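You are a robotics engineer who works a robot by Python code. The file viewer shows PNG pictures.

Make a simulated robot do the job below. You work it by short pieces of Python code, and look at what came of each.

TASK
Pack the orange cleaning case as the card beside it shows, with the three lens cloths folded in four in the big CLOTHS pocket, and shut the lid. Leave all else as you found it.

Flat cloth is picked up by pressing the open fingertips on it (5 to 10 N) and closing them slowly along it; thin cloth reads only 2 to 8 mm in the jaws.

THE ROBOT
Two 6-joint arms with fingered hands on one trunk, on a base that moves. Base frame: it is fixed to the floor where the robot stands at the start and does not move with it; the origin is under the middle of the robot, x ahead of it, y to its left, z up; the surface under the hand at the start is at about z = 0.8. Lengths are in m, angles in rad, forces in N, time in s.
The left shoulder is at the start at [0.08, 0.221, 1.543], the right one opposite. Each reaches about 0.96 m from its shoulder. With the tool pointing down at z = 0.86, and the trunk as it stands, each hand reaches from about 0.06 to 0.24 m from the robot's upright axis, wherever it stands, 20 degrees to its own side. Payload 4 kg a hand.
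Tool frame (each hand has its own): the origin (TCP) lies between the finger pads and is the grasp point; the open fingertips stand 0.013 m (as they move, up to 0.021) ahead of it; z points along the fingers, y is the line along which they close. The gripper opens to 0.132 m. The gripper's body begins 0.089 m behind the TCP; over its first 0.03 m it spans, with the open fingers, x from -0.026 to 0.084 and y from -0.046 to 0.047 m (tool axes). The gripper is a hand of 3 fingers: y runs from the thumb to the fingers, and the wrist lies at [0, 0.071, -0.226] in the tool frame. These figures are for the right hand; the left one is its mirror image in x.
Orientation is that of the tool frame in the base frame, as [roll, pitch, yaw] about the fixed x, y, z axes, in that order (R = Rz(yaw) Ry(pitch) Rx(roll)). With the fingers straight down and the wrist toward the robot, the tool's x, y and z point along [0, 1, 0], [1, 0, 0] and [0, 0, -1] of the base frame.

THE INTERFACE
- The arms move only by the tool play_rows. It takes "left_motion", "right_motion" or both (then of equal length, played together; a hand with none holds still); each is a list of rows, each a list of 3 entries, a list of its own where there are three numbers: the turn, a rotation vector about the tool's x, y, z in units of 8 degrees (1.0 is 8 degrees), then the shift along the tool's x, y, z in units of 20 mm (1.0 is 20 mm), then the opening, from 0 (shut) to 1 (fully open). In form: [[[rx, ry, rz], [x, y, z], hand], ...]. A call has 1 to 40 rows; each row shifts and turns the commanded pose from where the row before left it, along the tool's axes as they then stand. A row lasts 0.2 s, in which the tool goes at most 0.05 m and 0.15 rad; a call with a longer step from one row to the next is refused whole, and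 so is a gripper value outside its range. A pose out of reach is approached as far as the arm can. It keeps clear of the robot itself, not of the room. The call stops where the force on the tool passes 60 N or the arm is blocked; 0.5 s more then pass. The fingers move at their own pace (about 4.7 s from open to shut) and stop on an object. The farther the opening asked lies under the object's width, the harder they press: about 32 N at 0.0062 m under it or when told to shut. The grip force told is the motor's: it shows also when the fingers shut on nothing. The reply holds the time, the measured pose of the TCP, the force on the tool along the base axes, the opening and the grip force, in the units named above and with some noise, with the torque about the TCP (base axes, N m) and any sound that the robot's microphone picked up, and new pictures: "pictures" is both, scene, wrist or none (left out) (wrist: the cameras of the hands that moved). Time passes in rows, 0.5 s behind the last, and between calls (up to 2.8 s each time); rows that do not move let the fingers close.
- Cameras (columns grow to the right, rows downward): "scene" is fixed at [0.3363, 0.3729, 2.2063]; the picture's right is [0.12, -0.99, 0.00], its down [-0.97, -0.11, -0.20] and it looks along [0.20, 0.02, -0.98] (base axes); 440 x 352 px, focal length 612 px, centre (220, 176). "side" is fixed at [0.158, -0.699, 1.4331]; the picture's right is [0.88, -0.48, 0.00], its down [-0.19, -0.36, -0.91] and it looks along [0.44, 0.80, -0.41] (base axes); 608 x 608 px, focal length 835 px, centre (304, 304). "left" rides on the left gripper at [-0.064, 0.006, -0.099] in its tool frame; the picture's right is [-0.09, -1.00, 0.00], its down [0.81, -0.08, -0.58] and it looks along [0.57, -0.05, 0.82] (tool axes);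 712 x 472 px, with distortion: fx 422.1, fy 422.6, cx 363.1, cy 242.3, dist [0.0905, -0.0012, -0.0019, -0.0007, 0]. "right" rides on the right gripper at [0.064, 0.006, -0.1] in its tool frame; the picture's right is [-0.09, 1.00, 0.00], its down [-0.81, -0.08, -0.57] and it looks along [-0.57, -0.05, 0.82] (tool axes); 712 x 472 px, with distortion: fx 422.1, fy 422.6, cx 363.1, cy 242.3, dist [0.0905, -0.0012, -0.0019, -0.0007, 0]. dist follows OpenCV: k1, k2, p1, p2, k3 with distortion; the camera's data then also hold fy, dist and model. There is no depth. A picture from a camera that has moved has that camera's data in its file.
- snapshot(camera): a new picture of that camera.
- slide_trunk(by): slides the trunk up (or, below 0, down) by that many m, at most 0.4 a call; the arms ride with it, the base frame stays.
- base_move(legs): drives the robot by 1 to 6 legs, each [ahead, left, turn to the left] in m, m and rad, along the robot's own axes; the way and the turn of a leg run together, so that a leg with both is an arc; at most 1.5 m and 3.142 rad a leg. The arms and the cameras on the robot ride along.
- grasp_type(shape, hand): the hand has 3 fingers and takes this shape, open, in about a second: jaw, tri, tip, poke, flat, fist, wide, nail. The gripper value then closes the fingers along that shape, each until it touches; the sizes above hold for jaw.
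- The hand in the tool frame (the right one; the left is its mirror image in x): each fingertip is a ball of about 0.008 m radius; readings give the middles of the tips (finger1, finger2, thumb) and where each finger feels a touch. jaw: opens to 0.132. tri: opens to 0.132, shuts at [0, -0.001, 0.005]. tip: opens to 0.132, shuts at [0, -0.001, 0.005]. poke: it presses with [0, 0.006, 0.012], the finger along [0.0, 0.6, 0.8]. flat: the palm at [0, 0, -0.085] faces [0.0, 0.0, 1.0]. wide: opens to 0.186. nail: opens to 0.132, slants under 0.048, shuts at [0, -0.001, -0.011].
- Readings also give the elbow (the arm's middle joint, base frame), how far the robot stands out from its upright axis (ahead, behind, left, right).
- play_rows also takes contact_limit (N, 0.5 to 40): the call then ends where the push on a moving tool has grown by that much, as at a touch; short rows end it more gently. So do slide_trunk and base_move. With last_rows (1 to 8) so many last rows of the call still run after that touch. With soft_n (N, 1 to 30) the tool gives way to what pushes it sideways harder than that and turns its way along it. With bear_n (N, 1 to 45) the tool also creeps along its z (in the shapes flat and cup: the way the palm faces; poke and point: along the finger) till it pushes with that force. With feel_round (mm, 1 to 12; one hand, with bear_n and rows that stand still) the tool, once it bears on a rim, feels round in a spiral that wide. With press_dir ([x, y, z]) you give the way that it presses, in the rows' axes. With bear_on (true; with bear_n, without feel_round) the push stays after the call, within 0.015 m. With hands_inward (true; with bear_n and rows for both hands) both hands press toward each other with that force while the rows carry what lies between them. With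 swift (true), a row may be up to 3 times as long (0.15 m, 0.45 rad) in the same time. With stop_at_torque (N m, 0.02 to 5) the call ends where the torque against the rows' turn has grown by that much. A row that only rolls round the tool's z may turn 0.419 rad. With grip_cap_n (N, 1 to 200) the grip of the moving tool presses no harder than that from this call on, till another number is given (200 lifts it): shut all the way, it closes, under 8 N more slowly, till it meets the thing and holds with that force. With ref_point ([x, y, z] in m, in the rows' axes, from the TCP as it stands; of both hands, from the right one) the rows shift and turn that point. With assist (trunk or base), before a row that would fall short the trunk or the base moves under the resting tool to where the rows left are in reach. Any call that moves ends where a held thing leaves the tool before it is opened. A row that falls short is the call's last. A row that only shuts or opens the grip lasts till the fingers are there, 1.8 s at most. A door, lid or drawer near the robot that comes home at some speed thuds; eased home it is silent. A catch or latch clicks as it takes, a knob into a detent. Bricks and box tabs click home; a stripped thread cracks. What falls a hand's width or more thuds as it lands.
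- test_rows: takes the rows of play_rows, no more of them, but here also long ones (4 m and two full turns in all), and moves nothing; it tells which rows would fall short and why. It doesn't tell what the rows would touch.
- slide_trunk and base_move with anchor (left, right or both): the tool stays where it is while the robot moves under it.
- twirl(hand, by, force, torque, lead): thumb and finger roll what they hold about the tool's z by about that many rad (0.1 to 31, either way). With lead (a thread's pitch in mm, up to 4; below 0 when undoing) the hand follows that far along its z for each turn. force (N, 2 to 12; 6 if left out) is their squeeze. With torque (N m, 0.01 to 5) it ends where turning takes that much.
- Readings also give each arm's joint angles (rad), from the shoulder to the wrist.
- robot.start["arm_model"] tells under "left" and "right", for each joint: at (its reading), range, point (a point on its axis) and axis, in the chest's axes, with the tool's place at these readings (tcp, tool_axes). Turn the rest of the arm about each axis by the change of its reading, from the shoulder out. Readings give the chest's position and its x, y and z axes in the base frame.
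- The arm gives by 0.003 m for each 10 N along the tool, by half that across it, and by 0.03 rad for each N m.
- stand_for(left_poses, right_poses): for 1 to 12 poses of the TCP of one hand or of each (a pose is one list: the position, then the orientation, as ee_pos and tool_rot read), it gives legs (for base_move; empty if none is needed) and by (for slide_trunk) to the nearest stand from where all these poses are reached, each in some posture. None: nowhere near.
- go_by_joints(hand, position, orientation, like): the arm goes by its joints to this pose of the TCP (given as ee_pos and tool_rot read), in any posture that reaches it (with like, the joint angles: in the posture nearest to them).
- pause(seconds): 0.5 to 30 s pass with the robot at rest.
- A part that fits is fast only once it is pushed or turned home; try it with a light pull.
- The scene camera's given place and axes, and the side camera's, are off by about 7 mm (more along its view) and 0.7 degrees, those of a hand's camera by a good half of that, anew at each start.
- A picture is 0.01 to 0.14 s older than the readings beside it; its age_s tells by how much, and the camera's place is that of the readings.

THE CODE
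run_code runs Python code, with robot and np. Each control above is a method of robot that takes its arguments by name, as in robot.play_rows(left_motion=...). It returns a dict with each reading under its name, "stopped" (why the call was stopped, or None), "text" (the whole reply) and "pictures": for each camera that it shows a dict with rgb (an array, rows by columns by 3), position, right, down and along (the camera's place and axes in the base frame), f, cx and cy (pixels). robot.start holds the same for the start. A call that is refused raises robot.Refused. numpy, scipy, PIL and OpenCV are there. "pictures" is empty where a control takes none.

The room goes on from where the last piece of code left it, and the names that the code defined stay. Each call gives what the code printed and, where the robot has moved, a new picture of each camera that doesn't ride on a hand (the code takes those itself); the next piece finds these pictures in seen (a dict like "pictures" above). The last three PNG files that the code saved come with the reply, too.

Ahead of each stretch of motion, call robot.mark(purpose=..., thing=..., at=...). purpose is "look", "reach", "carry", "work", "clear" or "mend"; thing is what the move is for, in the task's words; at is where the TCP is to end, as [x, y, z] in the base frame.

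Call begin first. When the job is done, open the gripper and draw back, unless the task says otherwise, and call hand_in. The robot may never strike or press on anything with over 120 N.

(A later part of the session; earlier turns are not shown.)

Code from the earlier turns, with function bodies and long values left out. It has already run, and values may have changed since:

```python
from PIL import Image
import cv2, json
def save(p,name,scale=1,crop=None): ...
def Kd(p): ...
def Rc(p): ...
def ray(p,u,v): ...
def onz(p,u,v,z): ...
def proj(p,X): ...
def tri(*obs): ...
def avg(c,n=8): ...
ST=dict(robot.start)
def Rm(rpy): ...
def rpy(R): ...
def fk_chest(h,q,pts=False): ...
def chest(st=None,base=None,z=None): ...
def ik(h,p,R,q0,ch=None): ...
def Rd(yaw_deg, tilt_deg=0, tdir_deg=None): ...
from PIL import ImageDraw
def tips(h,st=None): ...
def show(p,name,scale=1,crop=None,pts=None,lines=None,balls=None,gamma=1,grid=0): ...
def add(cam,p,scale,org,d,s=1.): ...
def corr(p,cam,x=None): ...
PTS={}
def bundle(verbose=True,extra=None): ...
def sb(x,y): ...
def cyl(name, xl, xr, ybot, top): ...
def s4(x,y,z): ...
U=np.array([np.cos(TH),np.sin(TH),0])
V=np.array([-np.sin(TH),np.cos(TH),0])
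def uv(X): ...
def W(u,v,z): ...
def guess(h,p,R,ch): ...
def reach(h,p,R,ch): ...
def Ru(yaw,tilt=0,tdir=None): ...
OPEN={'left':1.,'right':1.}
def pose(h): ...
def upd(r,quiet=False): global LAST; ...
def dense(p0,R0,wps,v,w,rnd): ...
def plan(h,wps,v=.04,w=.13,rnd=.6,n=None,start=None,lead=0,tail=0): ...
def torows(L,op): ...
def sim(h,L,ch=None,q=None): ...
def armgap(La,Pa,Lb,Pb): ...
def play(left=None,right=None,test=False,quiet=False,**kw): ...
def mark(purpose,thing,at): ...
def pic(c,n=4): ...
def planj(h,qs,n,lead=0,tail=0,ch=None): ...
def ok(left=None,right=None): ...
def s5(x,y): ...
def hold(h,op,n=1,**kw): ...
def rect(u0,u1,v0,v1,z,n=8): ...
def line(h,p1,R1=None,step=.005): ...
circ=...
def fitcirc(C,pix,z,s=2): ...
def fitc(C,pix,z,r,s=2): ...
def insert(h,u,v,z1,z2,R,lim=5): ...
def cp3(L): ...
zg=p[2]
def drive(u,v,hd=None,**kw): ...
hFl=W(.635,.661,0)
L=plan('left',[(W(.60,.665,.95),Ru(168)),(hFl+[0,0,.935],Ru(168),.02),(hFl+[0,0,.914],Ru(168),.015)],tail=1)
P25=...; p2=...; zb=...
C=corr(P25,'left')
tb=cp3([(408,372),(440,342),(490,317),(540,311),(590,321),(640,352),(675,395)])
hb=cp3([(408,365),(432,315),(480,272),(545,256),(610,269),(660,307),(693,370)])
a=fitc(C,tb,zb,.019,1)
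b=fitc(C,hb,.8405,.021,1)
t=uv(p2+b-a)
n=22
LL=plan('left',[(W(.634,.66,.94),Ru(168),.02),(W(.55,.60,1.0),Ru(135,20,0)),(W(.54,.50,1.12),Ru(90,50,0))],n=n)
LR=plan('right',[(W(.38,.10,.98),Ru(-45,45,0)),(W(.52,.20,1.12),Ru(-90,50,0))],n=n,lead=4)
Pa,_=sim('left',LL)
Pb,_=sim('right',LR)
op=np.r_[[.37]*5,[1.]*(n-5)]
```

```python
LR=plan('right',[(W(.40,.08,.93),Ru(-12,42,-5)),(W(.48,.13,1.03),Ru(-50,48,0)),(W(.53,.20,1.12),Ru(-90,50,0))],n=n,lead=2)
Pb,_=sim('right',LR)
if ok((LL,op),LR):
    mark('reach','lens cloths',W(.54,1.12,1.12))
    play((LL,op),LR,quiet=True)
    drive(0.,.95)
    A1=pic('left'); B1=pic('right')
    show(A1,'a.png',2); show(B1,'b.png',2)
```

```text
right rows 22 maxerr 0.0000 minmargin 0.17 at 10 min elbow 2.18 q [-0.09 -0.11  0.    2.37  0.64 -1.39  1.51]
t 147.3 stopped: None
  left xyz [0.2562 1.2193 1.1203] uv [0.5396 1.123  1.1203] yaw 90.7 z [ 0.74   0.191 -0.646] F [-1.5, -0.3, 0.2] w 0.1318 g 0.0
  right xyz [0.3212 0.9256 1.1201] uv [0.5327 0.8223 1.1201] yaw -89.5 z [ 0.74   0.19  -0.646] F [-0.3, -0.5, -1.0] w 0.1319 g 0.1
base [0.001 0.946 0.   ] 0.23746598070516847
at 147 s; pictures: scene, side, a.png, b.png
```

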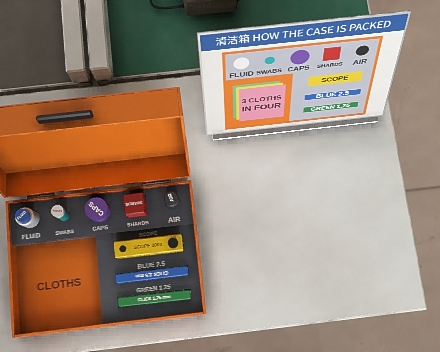

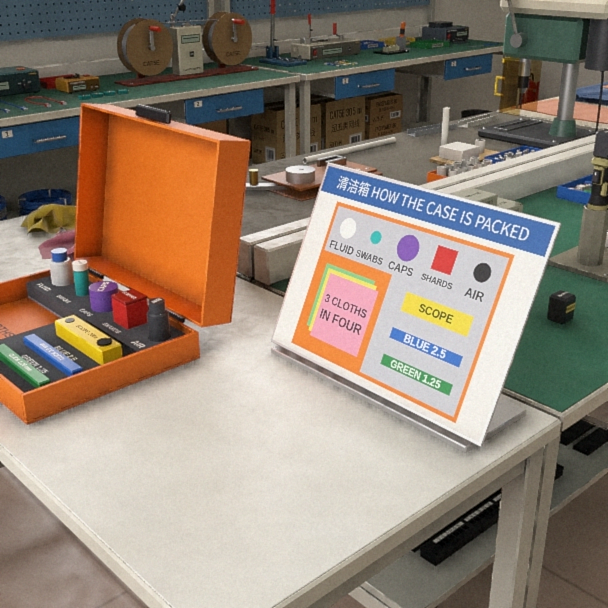

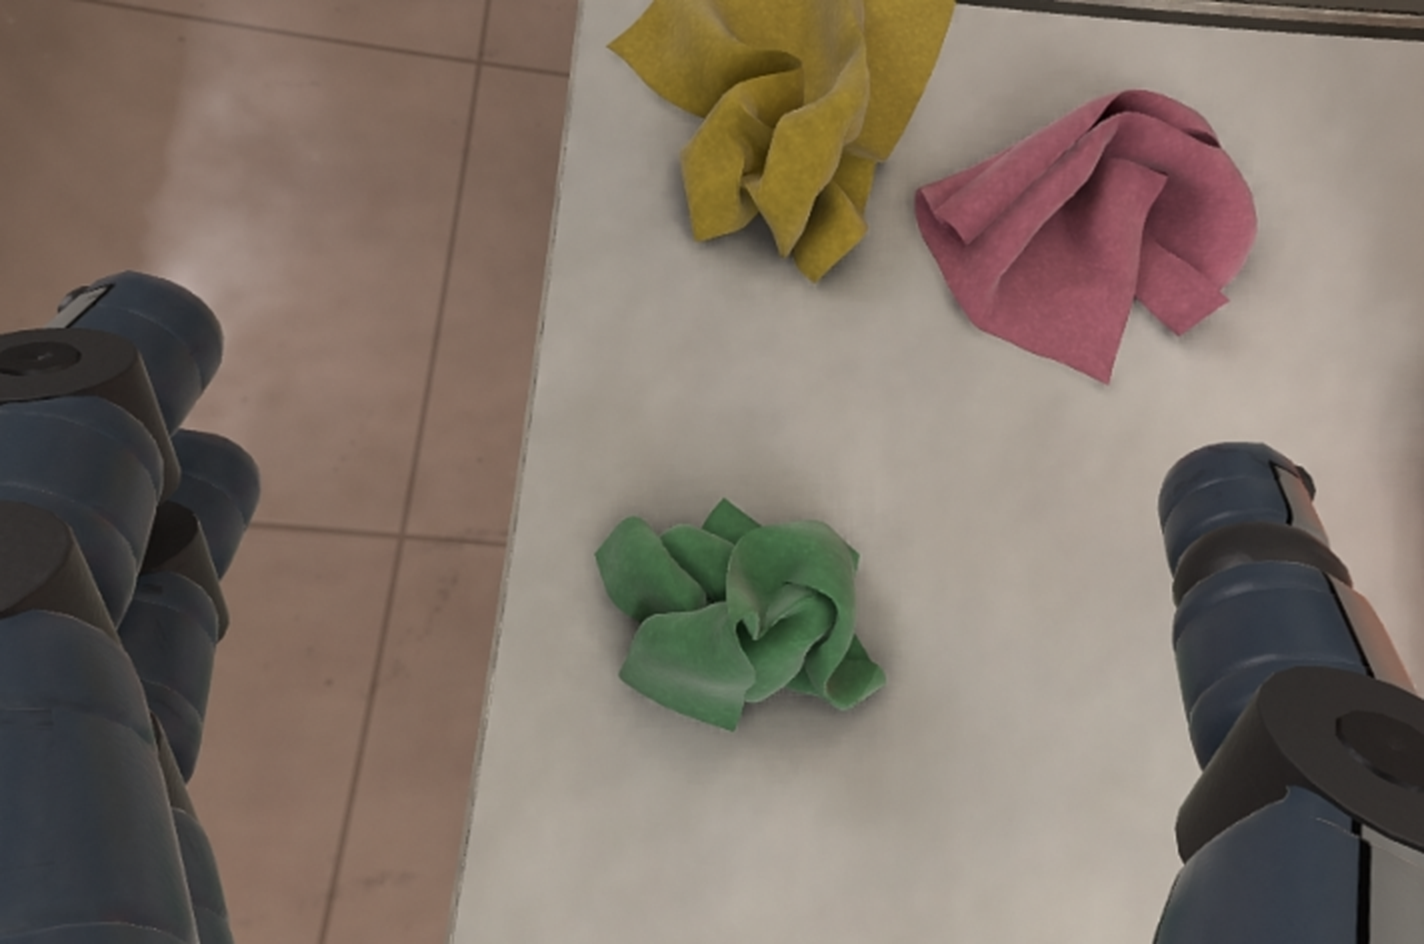

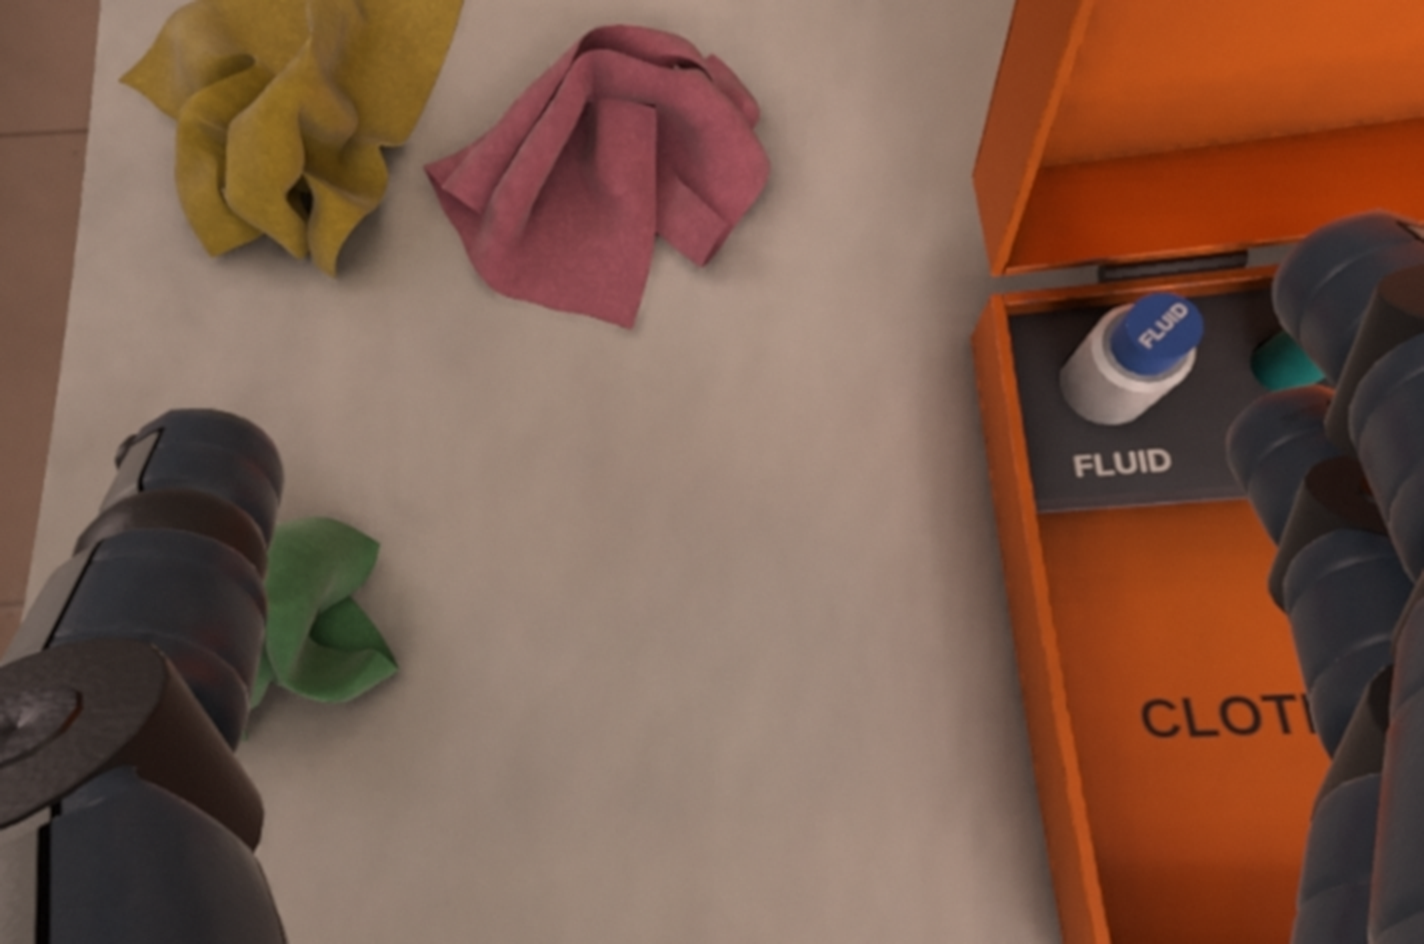

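```python
add('left',A1,2,(0,0),dict(pk1=(1109,384),pk2=(1168,176),pk3=(967,244),pk4=(1180,336),ye1=(608,46),ye2=(815,284),ye3=(703,242),ye4=(787,258),gr1=(886,680),gr2=(860,556)),1.)
add('right',B1,2,(0,0),dict(pk1=(633,329),pk2=(657,107),pk3=(480,213),pk4=(703,267),ye1=(119,80),ye2=(333,277),ye3=(215,257),ye4=(303,260),gr1=(398,671),gr2=(380,544)),1.)
add('right',B1,2,(0,0),dict(BL=(992,295)),1.5)
bundle()
for n in ['pk1','pk2','pk3','pk4','ye1','ye2','ye3','ye4','gr1','gr2','BL']: print(n,uv(PTS[n]))
def ortho(p,cam,u0,u1,v0,v1,z=.805,res=.0005,name=None,gamma=.8,pts=None,g=.05):
    C=corr(p,cam); us=np.arange(u1,u0,-res); vs=np.arange(v1,v0,-res); UU,VV=np.meshgrid(us,vs,indexing='ij')
    X=UU[...,None]*U+VV[...,None]*V+[0,0,z]; c=(X-C['position'])@Rc(C); K,d=Kd(C)
    x=c[...,0]/c[...,2]; y=c[...,1]/c[...,2]; r2=x*x+y*y; k=1+d[0]*r2+d[1]*r2*r2
    xd=x*k+2*d[2]*x*y+d[3]*(r2+2*x*x); yd=y*k+d[2]*(r2+2*y*y)+2*d[3]*x*y
    mx=K[0,0]*xd+K[0,2]-.5; my=K[1,1]*yd+K[1,2]-.5; mx[(c[...,2]<=0)|(r2>4)]=-10
    a=cv2.remap(p['rgb'],mx.astype(np.float32),my.astype(np.float32),cv2.INTER_CUBIC); a=(255*(a/255.)**gamma).astype(np.uint8)
    im=Image.fromarray(a); dr=ImageDraw.Draw(im)
    for u in np.arange(np.ceil(u0/g)*g,u1,g):
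        for v in np.arange(np.ceil(v0/g)*g,v1,g):
            xx,yy=(v1-v)/res,(u1-u)/res; dr.line([xx-3,yy,xx+3,yy],fill='blue'); dr.line([xx,yy-3,xx,yy+3],fill='blue')
        dr.text((2,(u1-u)/res-5),'%.2f'%u,fill='blue')
    for v in np.arange(np.ceil(v0/g)*g,v1,g): dr.text(((v1-v)/res-10,2),'%.2f'%v,fill='blue')
    for q in pts or []:
        xx,yy=(v1-q[1])/res,(u1-q[0])/res; dr.ellipse([xx-4,yy-4,xx+4,yy+4],outline='red')
    if name: im.save(name)
    return im
ortho(A1,'left',.3,.98,.65,1.3,res=.0006,name='a.png')
show(A1,'b.png',8,(285,235,455,380),gamma=.6)
```

```text
{'scene': array([-0.0032,  0.0057, -0.0119, -0.0019,  0.0177, -0.0117]), 'side': array([ 0.0019, -0.0026,  0.0027,  0.0009,  0.    ,  0.0077]), 'left': array([ 0.0003, -0.0029, -0.0024, -0.0023,  0.0062, -0.0026]), 'right': array([-0.0018,  0.0006,  0.003 , -0.0083, -0.0053,  0.0065])}
outliers [('side', 'fluidtop', array([0.4214, 1.7231])), ('right', 'rt0_0', array([10.3731, -3.121 ])), ('left', 'gr1', array([-0.1678,  2.0625])), ('right', 'gr1', array([-0.0627, -2.0891]))]
pk1 [0.6983 0.8924 0.8031]
pk2 [0.8143 0.8701 0.8282]
pk3 [0.7726 0.9755 0.8097]
pk4 [0.7309 0.8518 0.804 ]
ye1 [0.8781 1.1906 0.8048]
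ye2 [0.7421 1.0605 0.805 ]
ye3 [0.7583 1.1256 0.8078]
ye4 [0.7546 1.0775 0.8058]
gr1 [0.5242 1.015  0.8071]
gr2 [0.5882 1.029  0.8036]
BL [0.6759 0.7117 0.8495]
at 147 s; pictures: a.png, b.png
```

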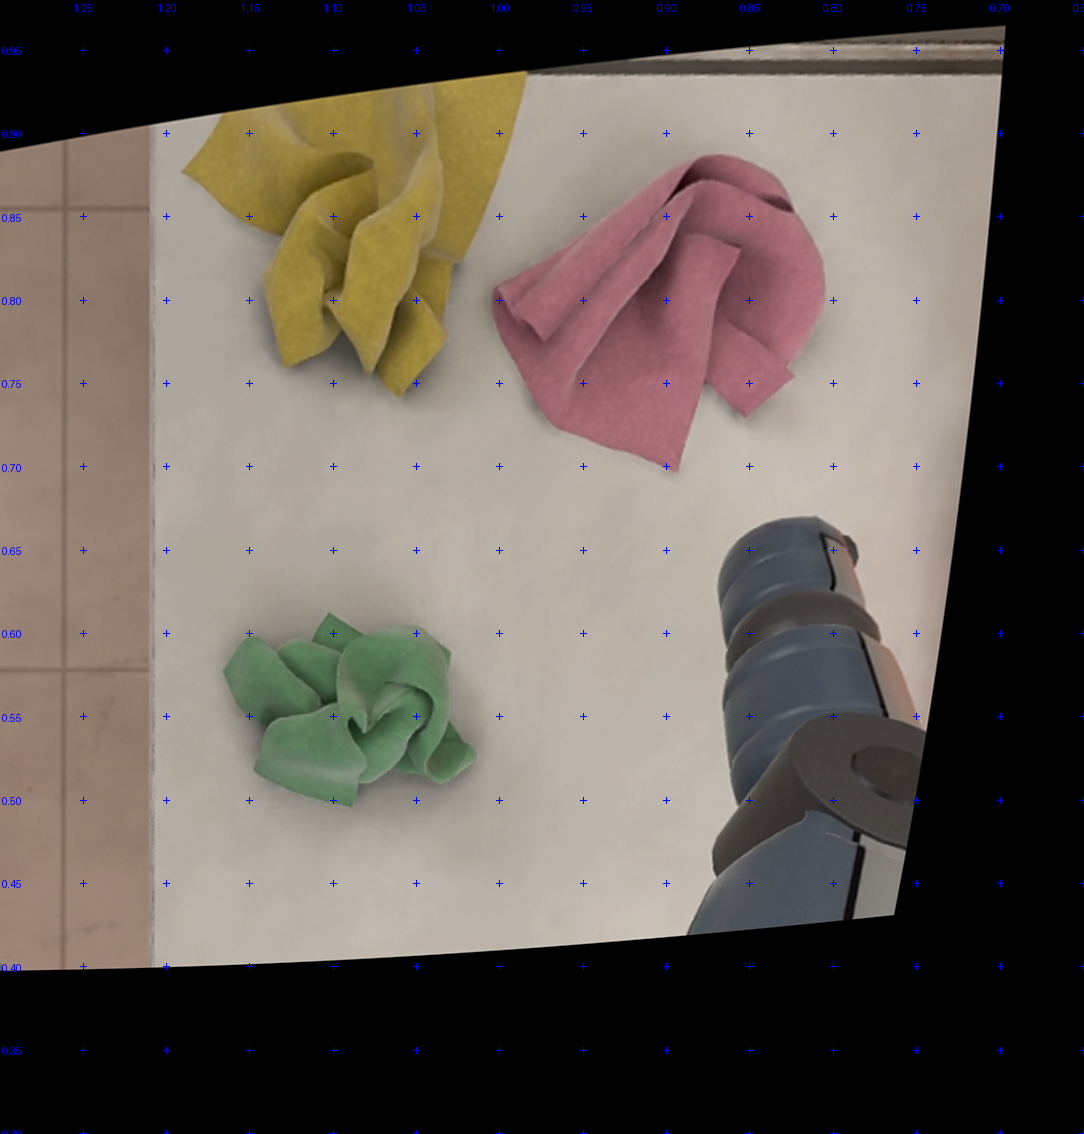

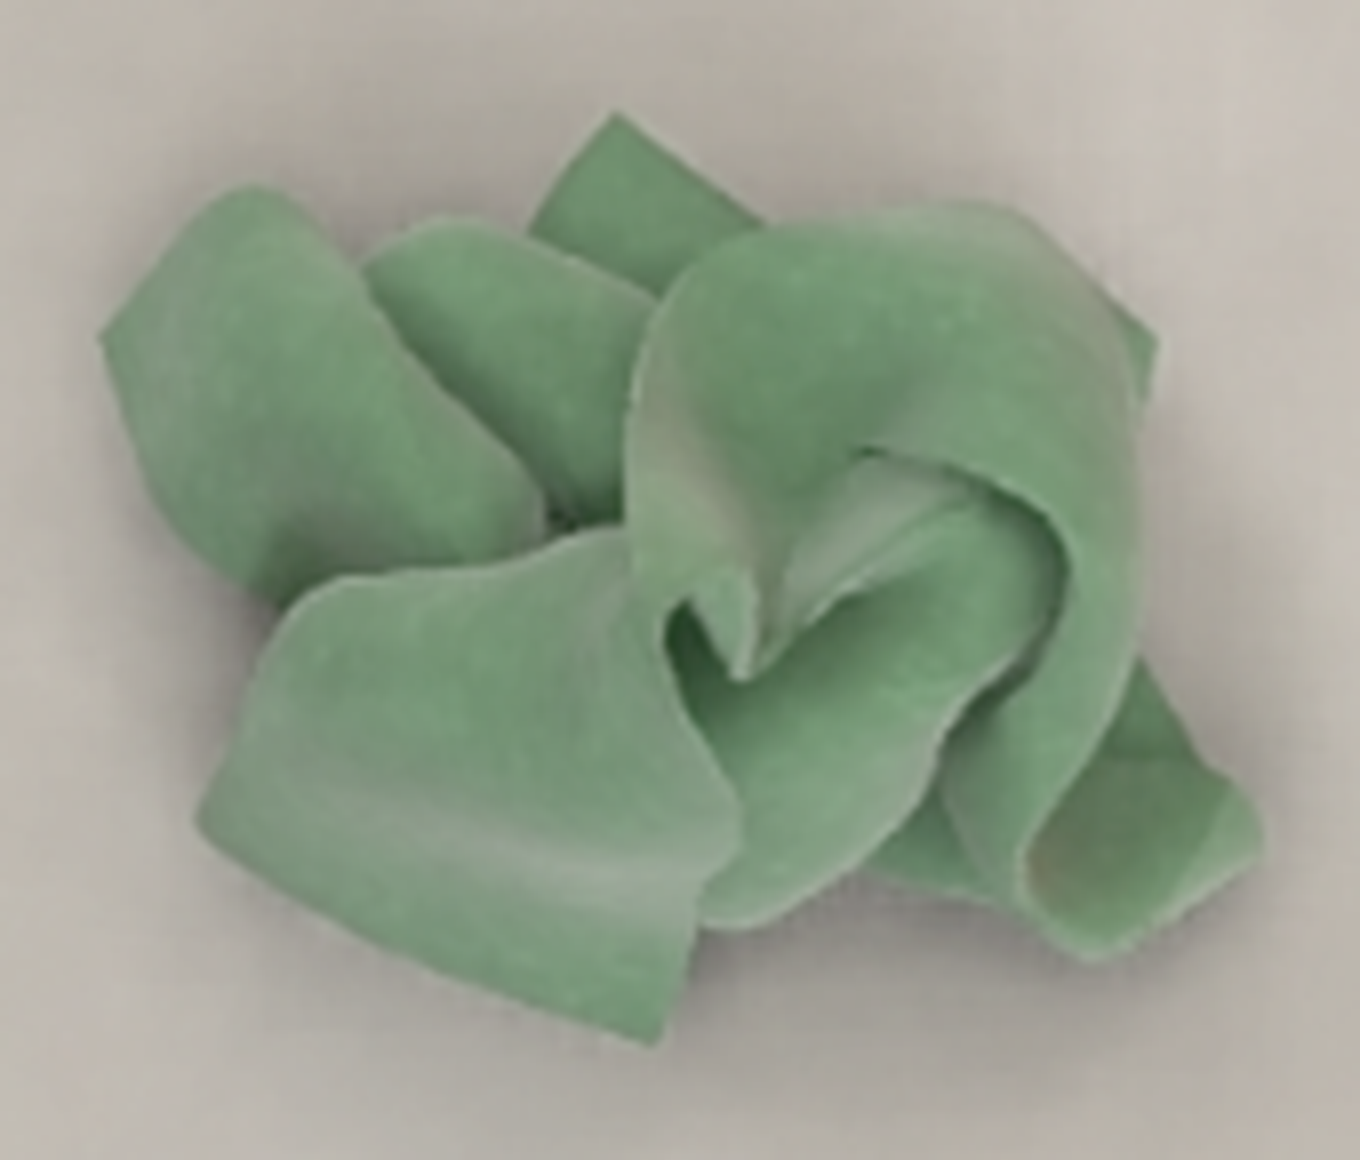

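```python
g0=W(.512,1.10,.905)
L=plan('left',[(W(.52,1.11,1.0),Ru(112,18,0)),(g0,Ru(125))],tail=1)
sim('left',L)
if ok((L,.42)):
    mark('reach','green lens cloth',W(.512,1.10,.815))
    play((L,.42))
    A2=pic('left'); show(A2,'a.png',2,gamma=.7)
```

```text
left rows 12 maxerr 0.0000 minmargin 0.21 at 0 min elbow 1.78 q [-0.02  0.04  0.    1.78  0.56 -1.4   2.22]
t 150.1 stopped: None
  left xyz [0.2344 1.1915 0.9048] uv [0.5118 1.1012 0.9048] yaw 124.9 z [ 0.004 -0.001 -1.   ] F [-0.5, 0.1, 0.2] w 0.0555 g 0.0
  right xyz [0.3207 0.9272 1.1205] uv [0.5326 0.8239 1.1205] yaw -89.4 z [ 0.74   0.19  -0.646] F [-0.4, -0.9, -1.2] w 0.1319 g 0.1
  | left joints allow a turn about the tool's z of: [1.047, -0.698]
at 150 s; pictures: scene, side, a.png
```

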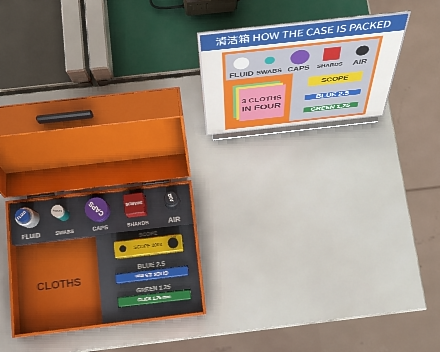

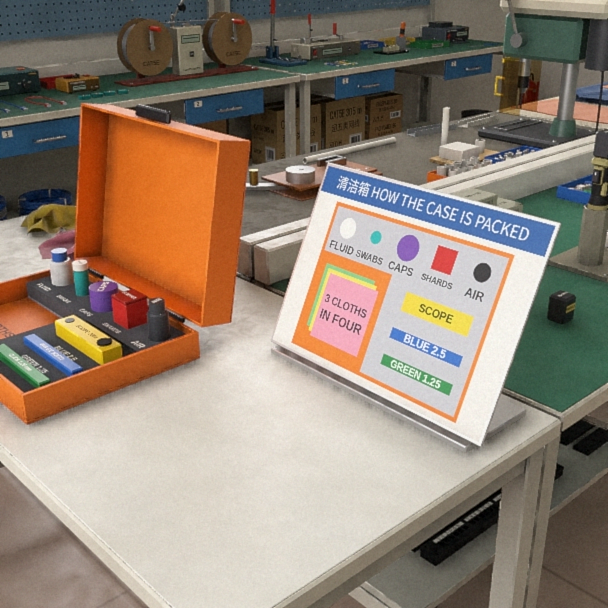

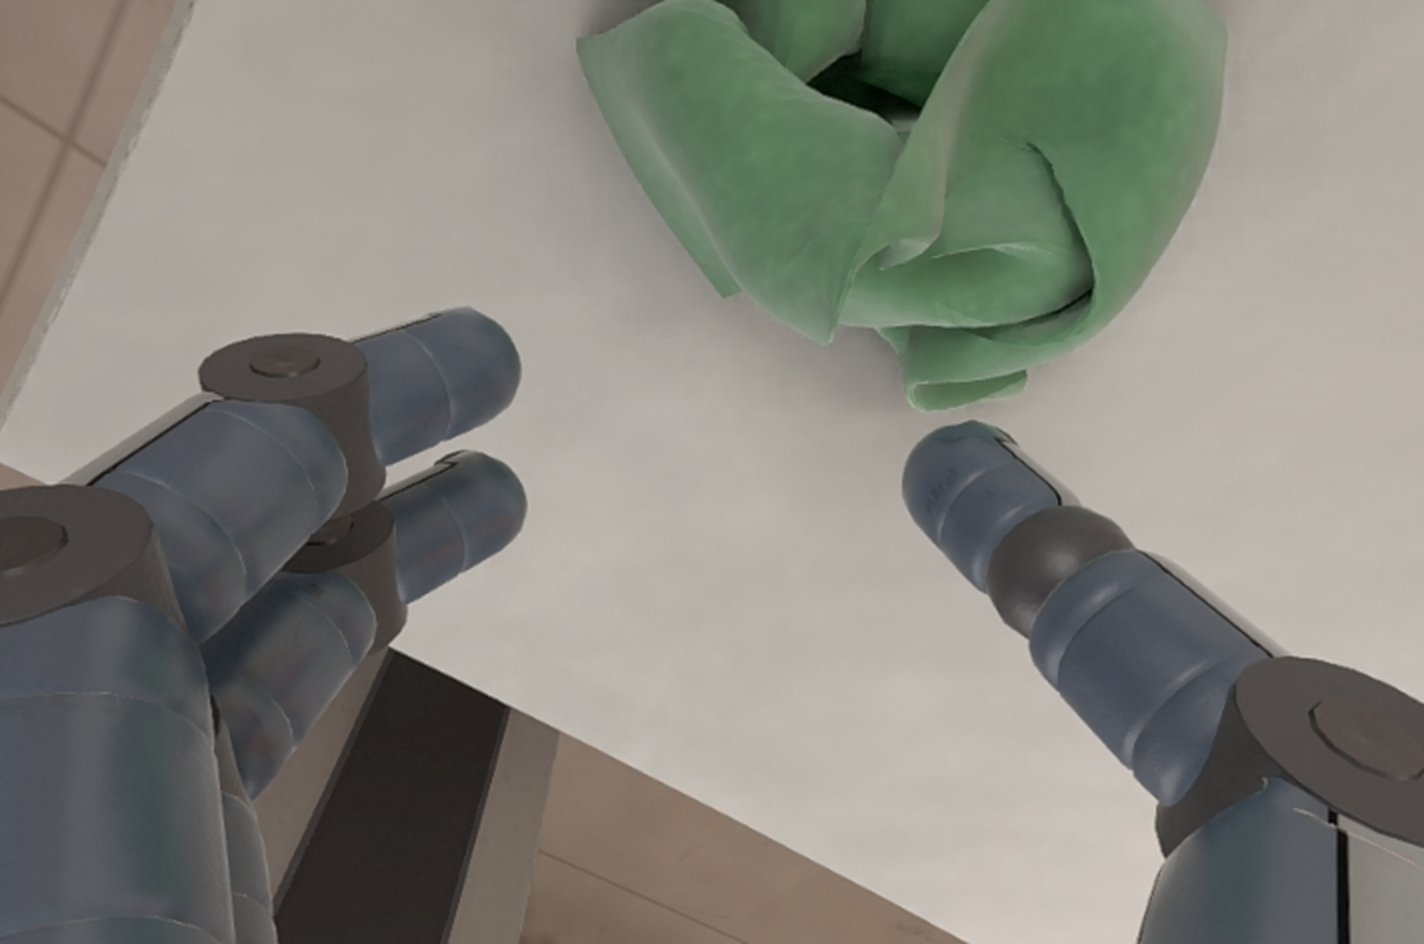

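```python
CA1,CA2=corr(A1,'left'),corr(A2,'left')
for n,a,b in [('corner',(655,1048),(724,297)),('left',(195,822),(577,40)),('bulge',(740,840),(828,346)),('peak',(742,682),(880,268)),('notch',(870,448),(1030,143)),('loop',(1095,962),(915,408))]:
    X,e=tri((CA1,285+a[0]/8,235+a[1]/8),(CA2,b[0]/2,b[1]/2)); print(n,uv(X),e)
show(A2,'a.png',4,(270,0,620,220),gamma=.6)
```

```text
corner [0.496  1.0875 0.794 ] [0.001, 0.001]
left [0.5188 1.1488 0.7872] [0.0, 0.0]
bulge [0.5208 1.0848 0.859 ] [0.0023, 0.0023]
peak [0.5374 1.086  0.8551] [0.0013, 0.0013]
notch [0.5691 1.0692 0.8247] [0.0008, 0.0008]
loop [0.511  1.0366 0.8155] [0.0015, 0.0015]
at 150 s; pictures: a.png
```

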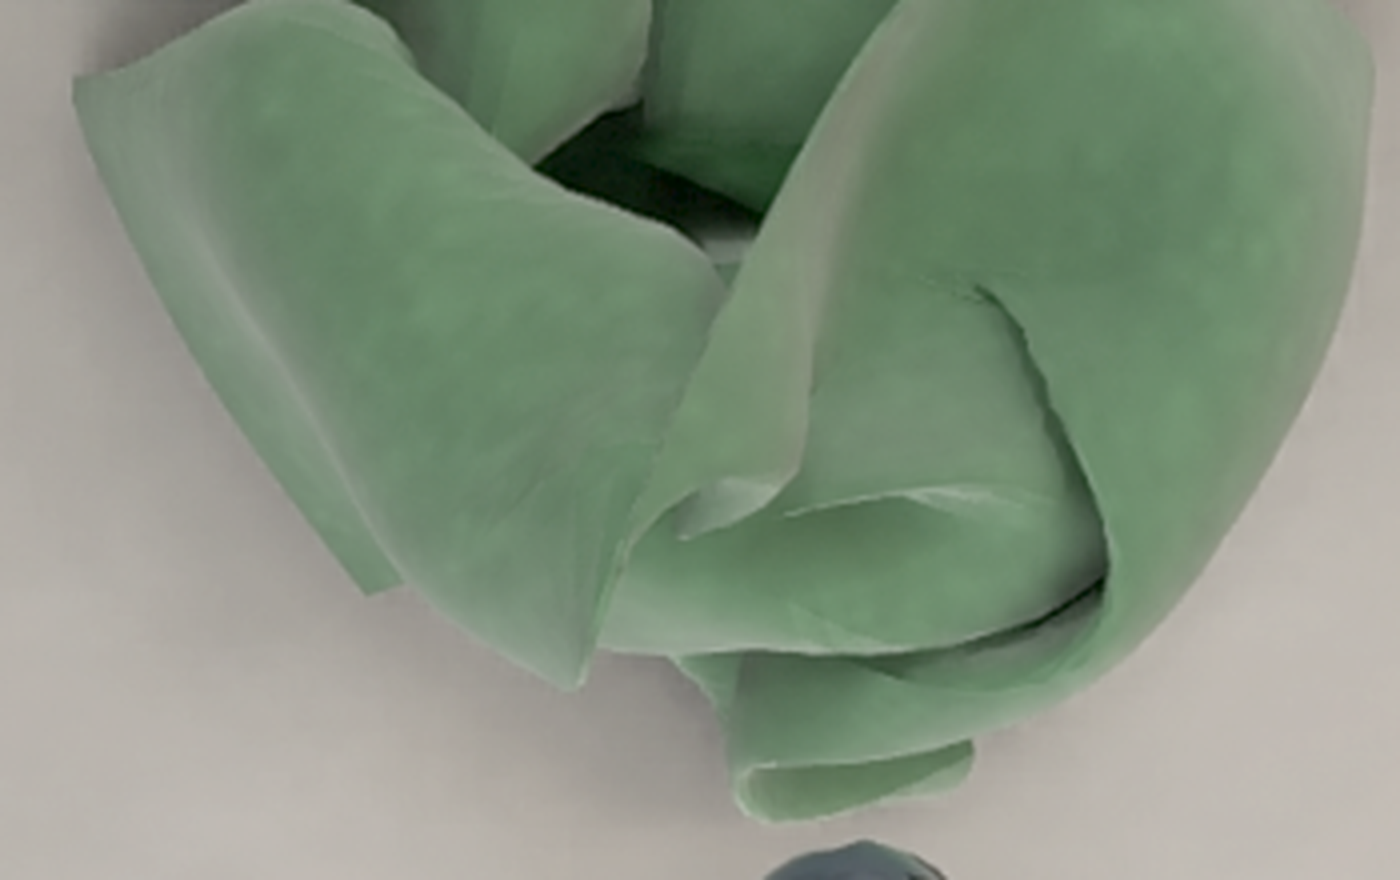

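```python
Ry=Ru(150)
L=plan('left',[(W(.494,1.113,.86),Ry),(W(.482,1.119,.818),Ry,.012)],v=.025,tail=1)
sim('left',L)
if ok((L,.34)):
    play((L,.34))
    A3=pic('left'); show(A3,'a.png',2,gamma=.7)
```

```text
left rows 11 maxerr 0.0000 minmargin 0.42 at 6 min elbow 1.68 q [-0.04 -0.1   0.    1.68  0.37 -0.98  2.54]
t 152.4 stopped: None
  left xyz [0.2008 1.2014 0.8188] uv [0.4816 1.1188 0.8188] yaw 150.0 z [-0.006  0.002 -1.   ] F [-0.7, 0.1, 0.4] w 0.0455 g 0.0
  right xyz [0.3209 0.9273 1.1204] uv [0.5328 0.824  1.1204] yaw -89.4 z [ 0.74   0.19  -0.646] F [-0.6, -1.0, -1.3] w 0.1319 g 0.0
  | left joints allow a turn about the tool's z of: [1.745, -0.175]
at 152 s; pictures: scene, side, a.png
```

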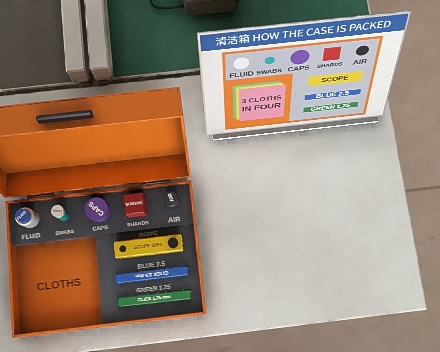

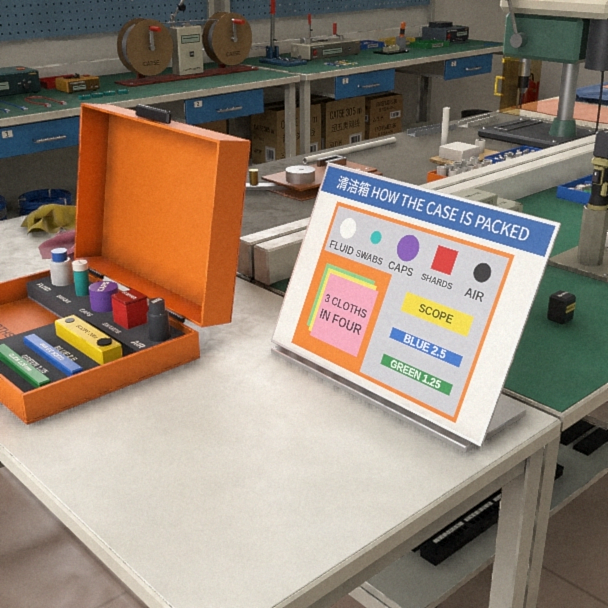

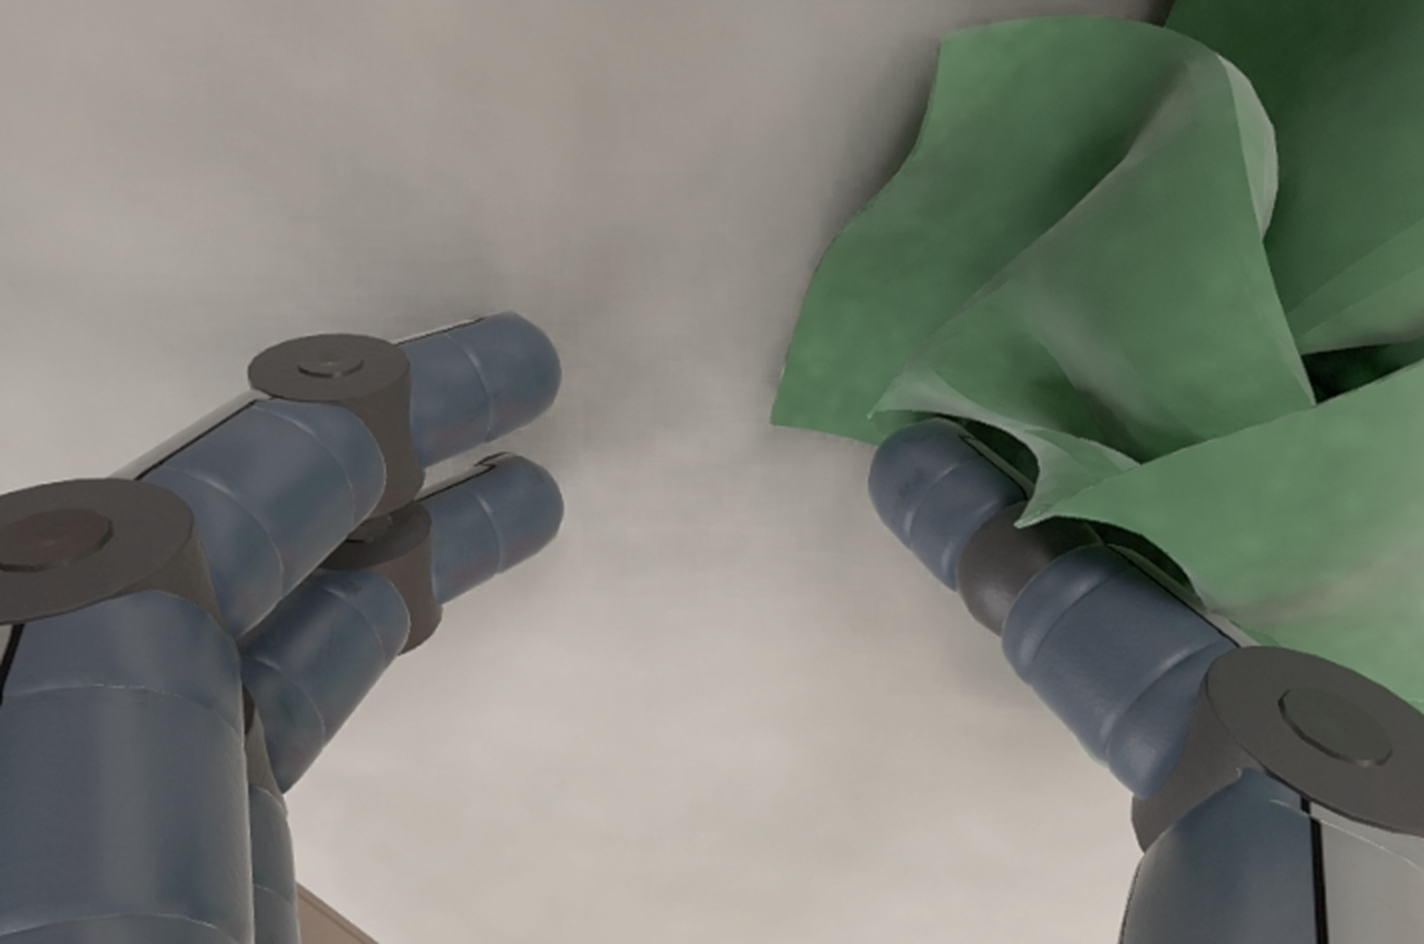

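```python
C=corr(A3,'left'); p,R=pose('left')
print([ (R.T@(onz(C,x/2,y/2,.803)-p)) for x,y in [(771,424),(880,446),(820,268),(941,42)]])
q=p+R@[-.010,-.008,.001]
play(line('left',q,R,.007),quiet=True)
def pinch(h,n=12,bear=7,cap=30,o0=None):
    p,R=pose(h); o0=OPEN[h] if o0 is None else o0
    op=np.r_[[o0]*4,np.linspace(o0,0,n+1)[1:],0,0]
    return play(**{h:([(p,R)]*(len(op)+1),op)},bear_n=bear,grip_cap_n=cap)
pinch('left')
print(ST['left_fingertips'])
A4=pic('left'); show(A4,'a.png',2,gamma=.7)
```

```text
[array([ 0.0019, -0.0081,  0.0157]), array([ 0.0043, -0.0261,  0.0156]), array([-0.0241, -0.0117,  0.0157]), array([-0.0525, -0.0214,  0.0157])]
t 157.9 stopped: stopped in row 16 (left hand): the held thing left the tool; the commanded pose is now the measured one
  left xyz [0.2113 1.2096 0.81  ] uv [0.4937 1.1243 0.81  ] yaw 149.9 z [-0.002  0.    -1.   ] F [-0.9, 0.3, 0.1] w 0.0044 g 30.1
  right xyz [0.3209 0.9273 1.1205] uv [0.5328 0.824  1.1205] yaw -89.5 z [ 0.74   0.189 -0.646] F [-0.7, -0.2, -0.7] w 0.1319 g 0.0
  | left_mean force: [-1.01, 0.21, 5.27]
  | right_mean force: [-0.4, -0.79, -1.02]
  | left joints allow a turn about the tool's z of: [1.745, -0.349]
  | stopped in row 16 (left hand): the held thing left the tool; the commanded pose is now the measured one
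[[-0.0114, 0.003, 0.001], [0.0123, 0.0027, 0.0007], [0.001, -0.0006, -0.0022]]
at 158 s; pictures: scene, side, a.png
```

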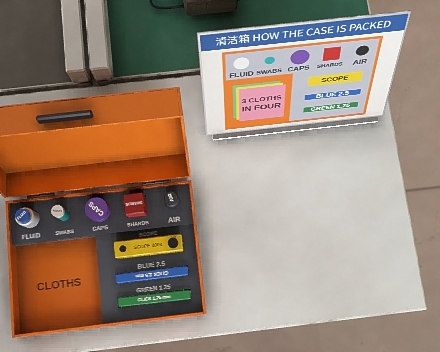

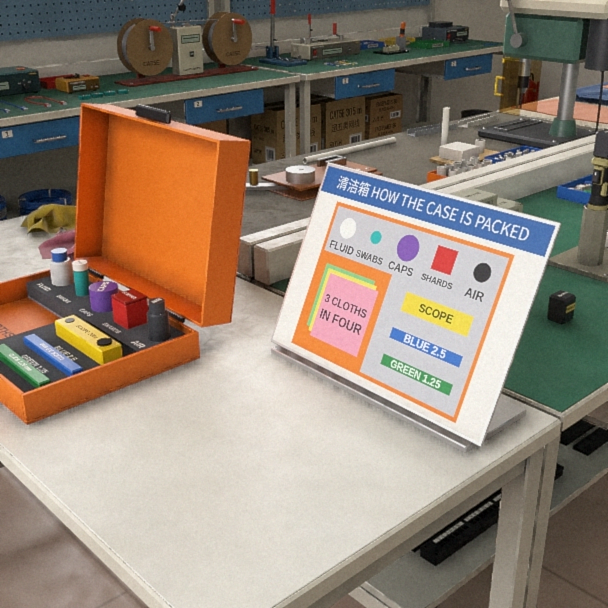

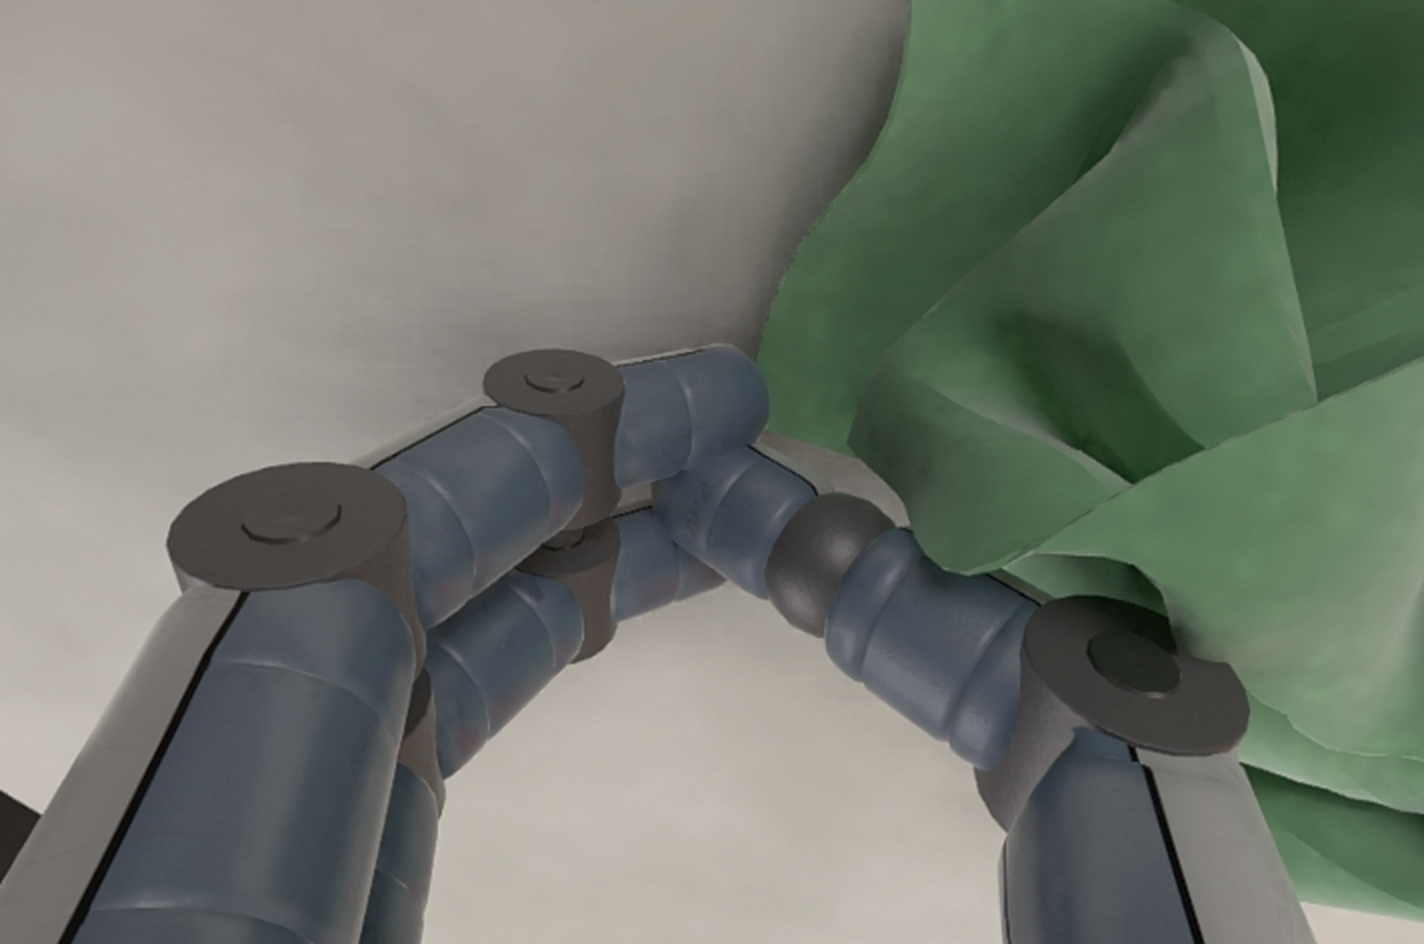

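```python
C=corr(A4,'left'); print([uv(onz(C,x/2,y/2,.803)) for x,y in [(750,425),(850,452),(790,260),(910,50)]])
mark('mend','green lens cloth',W(.505,1.125,.87))
p,R=pose('left')
L=plan('left',[(p+W(-.008,.003,.03),R,.02),(W(.503,1.128,.872),Ru(135))],v=.02,tail=2)
play((L,.3))
A5=pic('left'); show(A5,'a.png',2,gamma=.7)
ortho(A5,'left',.43,.6,1.03,1.21,z=.803,res=.0002,name='b.png',g=.02)
```

```text
[array([0.4986, 1.1248, 0.803 ]), array([0.5104, 1.1142, 0.803 ]), array([0.5132, 1.1454, 0.803 ]), array([0.5341, 1.1618, 0.803 ])]
t 159.8 stopped: None
  left xyz [0.2195 1.2154 0.8716] uv [0.5031 1.128  0.8716] yaw 135.2 z [ 0.001  0.002 -1.   ] F [-0.8, 0.2, -0.6] w 0.0402 g 0.1
  right xyz [0.3207 0.9273 1.1205] uv [0.5326 0.824  1.1205] yaw -89.4 z [ 0.74   0.19  -0.646] F [-0.6, -1.1, -0.8] w 0.1319 g 0.0
  | left_mean force: [-1.17, -0.03, -0.34]
  | right_mean force: [-0.53, -1.11, -0.81]
  | left joints allow a turn about the tool's z of: [1.222, -0.524]
at 160 s; pictures: scene, side, a.png, b.png
```

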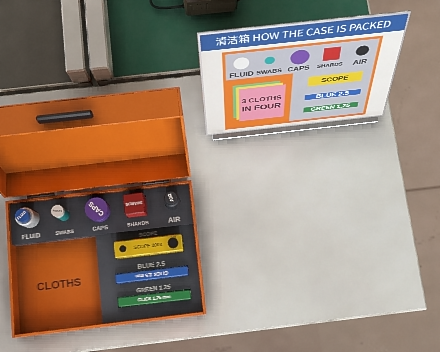

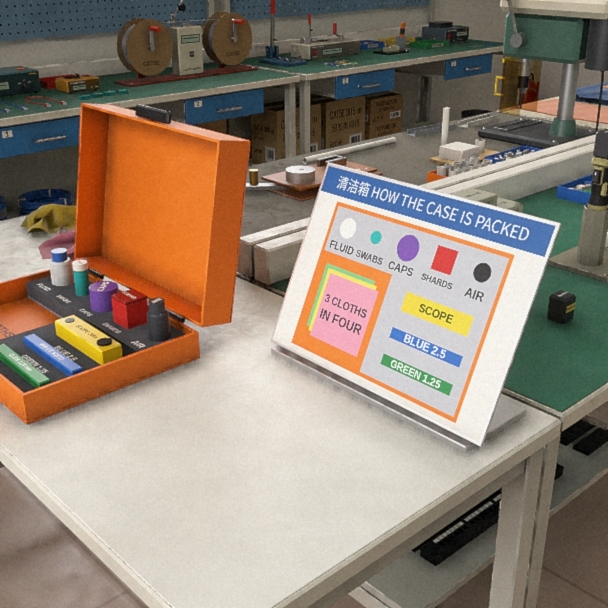

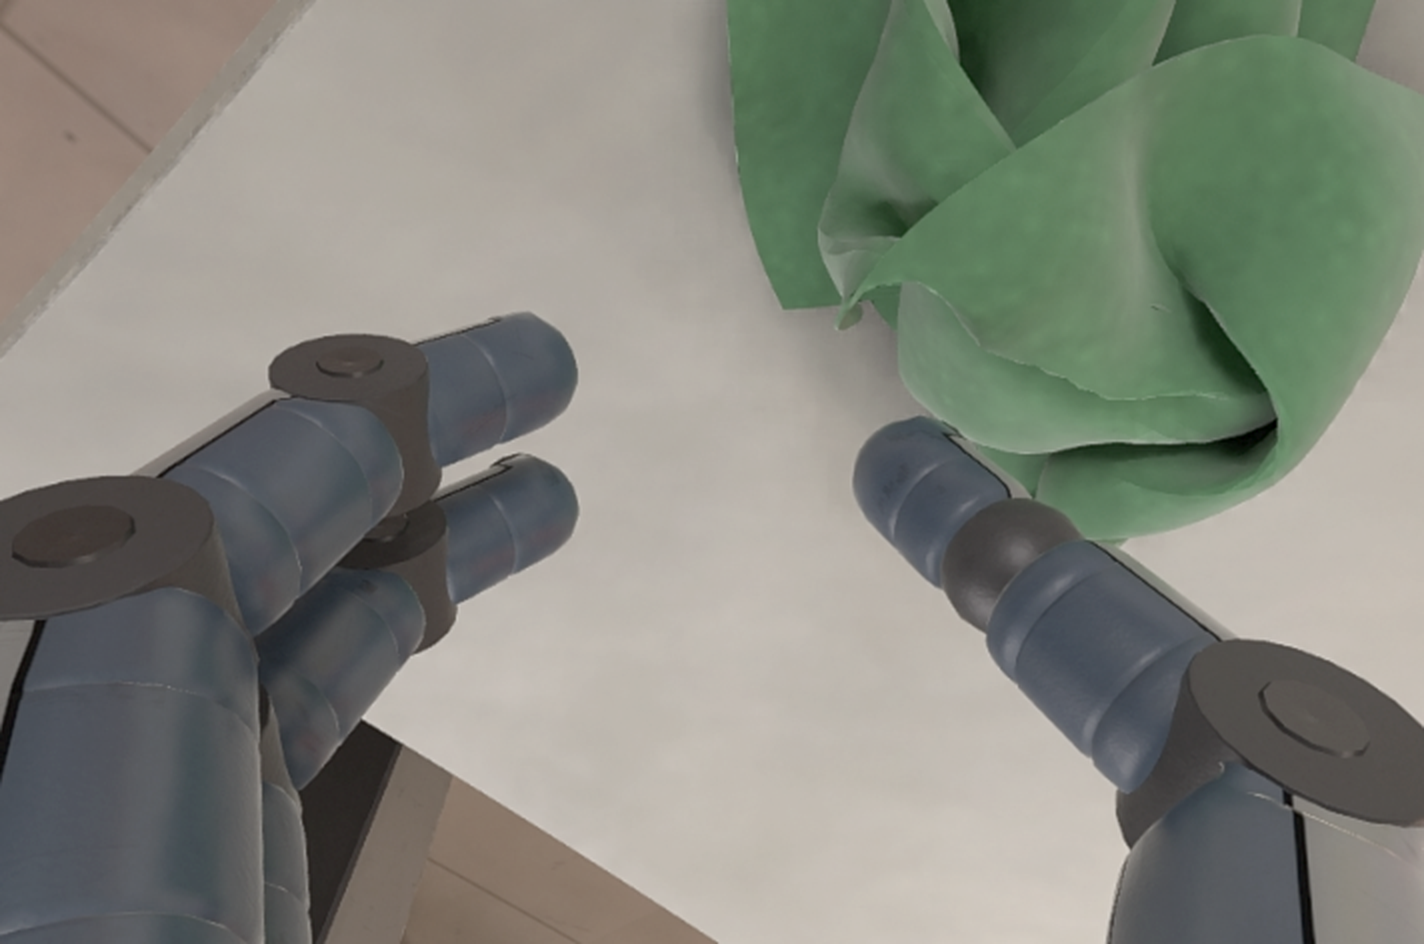

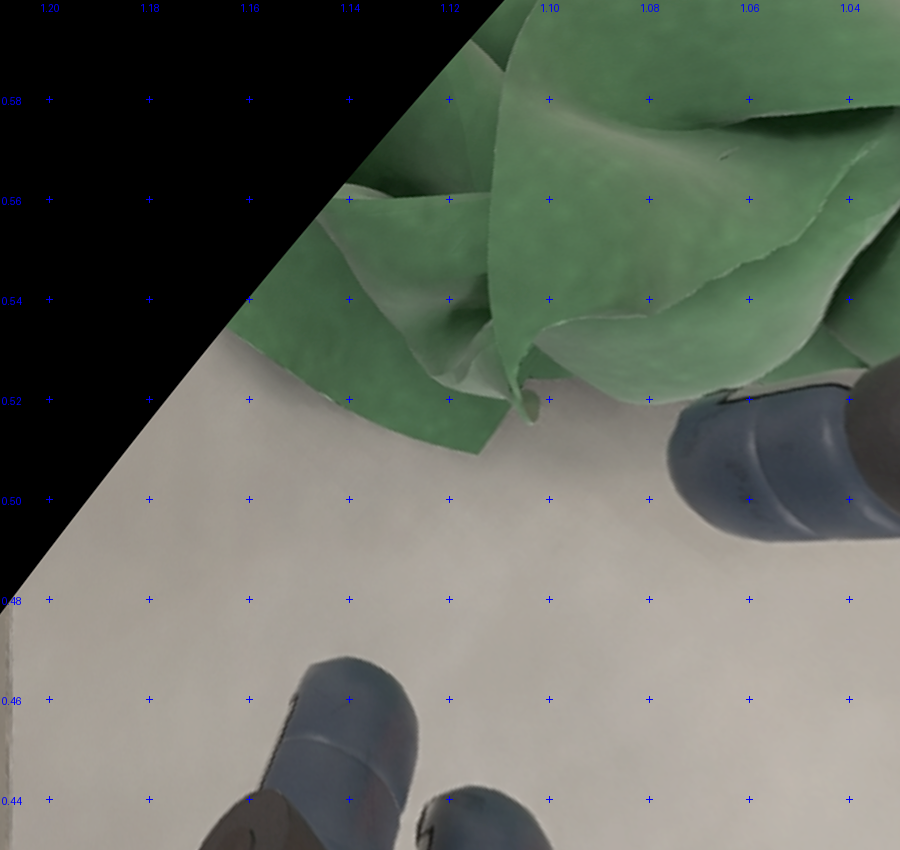

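```python
Ry=Ru(148)
mark('reach','green lens cloth',W(.527,1.131,.819))
L=plan('left',[(W(.527,1.131,.865),Ry),(W(.527,1.131,.819),Ry,.012)],v=.02)
play((L,.3),quiet=True)
A6=pic('left',2)
p,R=pose('left')
play(([(p,R)]*9,np.r_[np.linspace(.3,0,7)[1:],0,0]),grip_cap_n=20)
print(ST['left_fingertips'])
A7=pic('left'); show(A6,'a.png',1.3,gamma=.7); show(A7,'b.png',2,gamma=.7)
```

```text
t 164.5 stopped: None
  left xyz [0.2424 1.2244 0.82  ] uv [0.5275 1.1312 0.82  ] yaw 147.7 z [-0.001 -0.004 -1.   ] F [-1.1, 0.0, 3.0] w 0.0056 g 20.1
  right xyz [0.3208 0.9273 1.1204] uv [0.5327 0.824  1.1204] yaw -89.4 z [ 0.74   0.19  -0.646] F [-0.5, -0.9, -0.8] w 0.1319 g 0.1
  | left_mean force: [-0.86, 0.07, 2.34]
  | right_mean force: [-0.56, -1.1, -0.81]
  | left joints allow a turn about the tool's z of: [1.745, -0.349]
[[-0.0122, 0.0051, 0.0032], [0.0121, 0.0039, 0.002], [-0.001, -0.0021, -0.0018]]
at 165 s; pictures: scene, side, a.png, b.png
```

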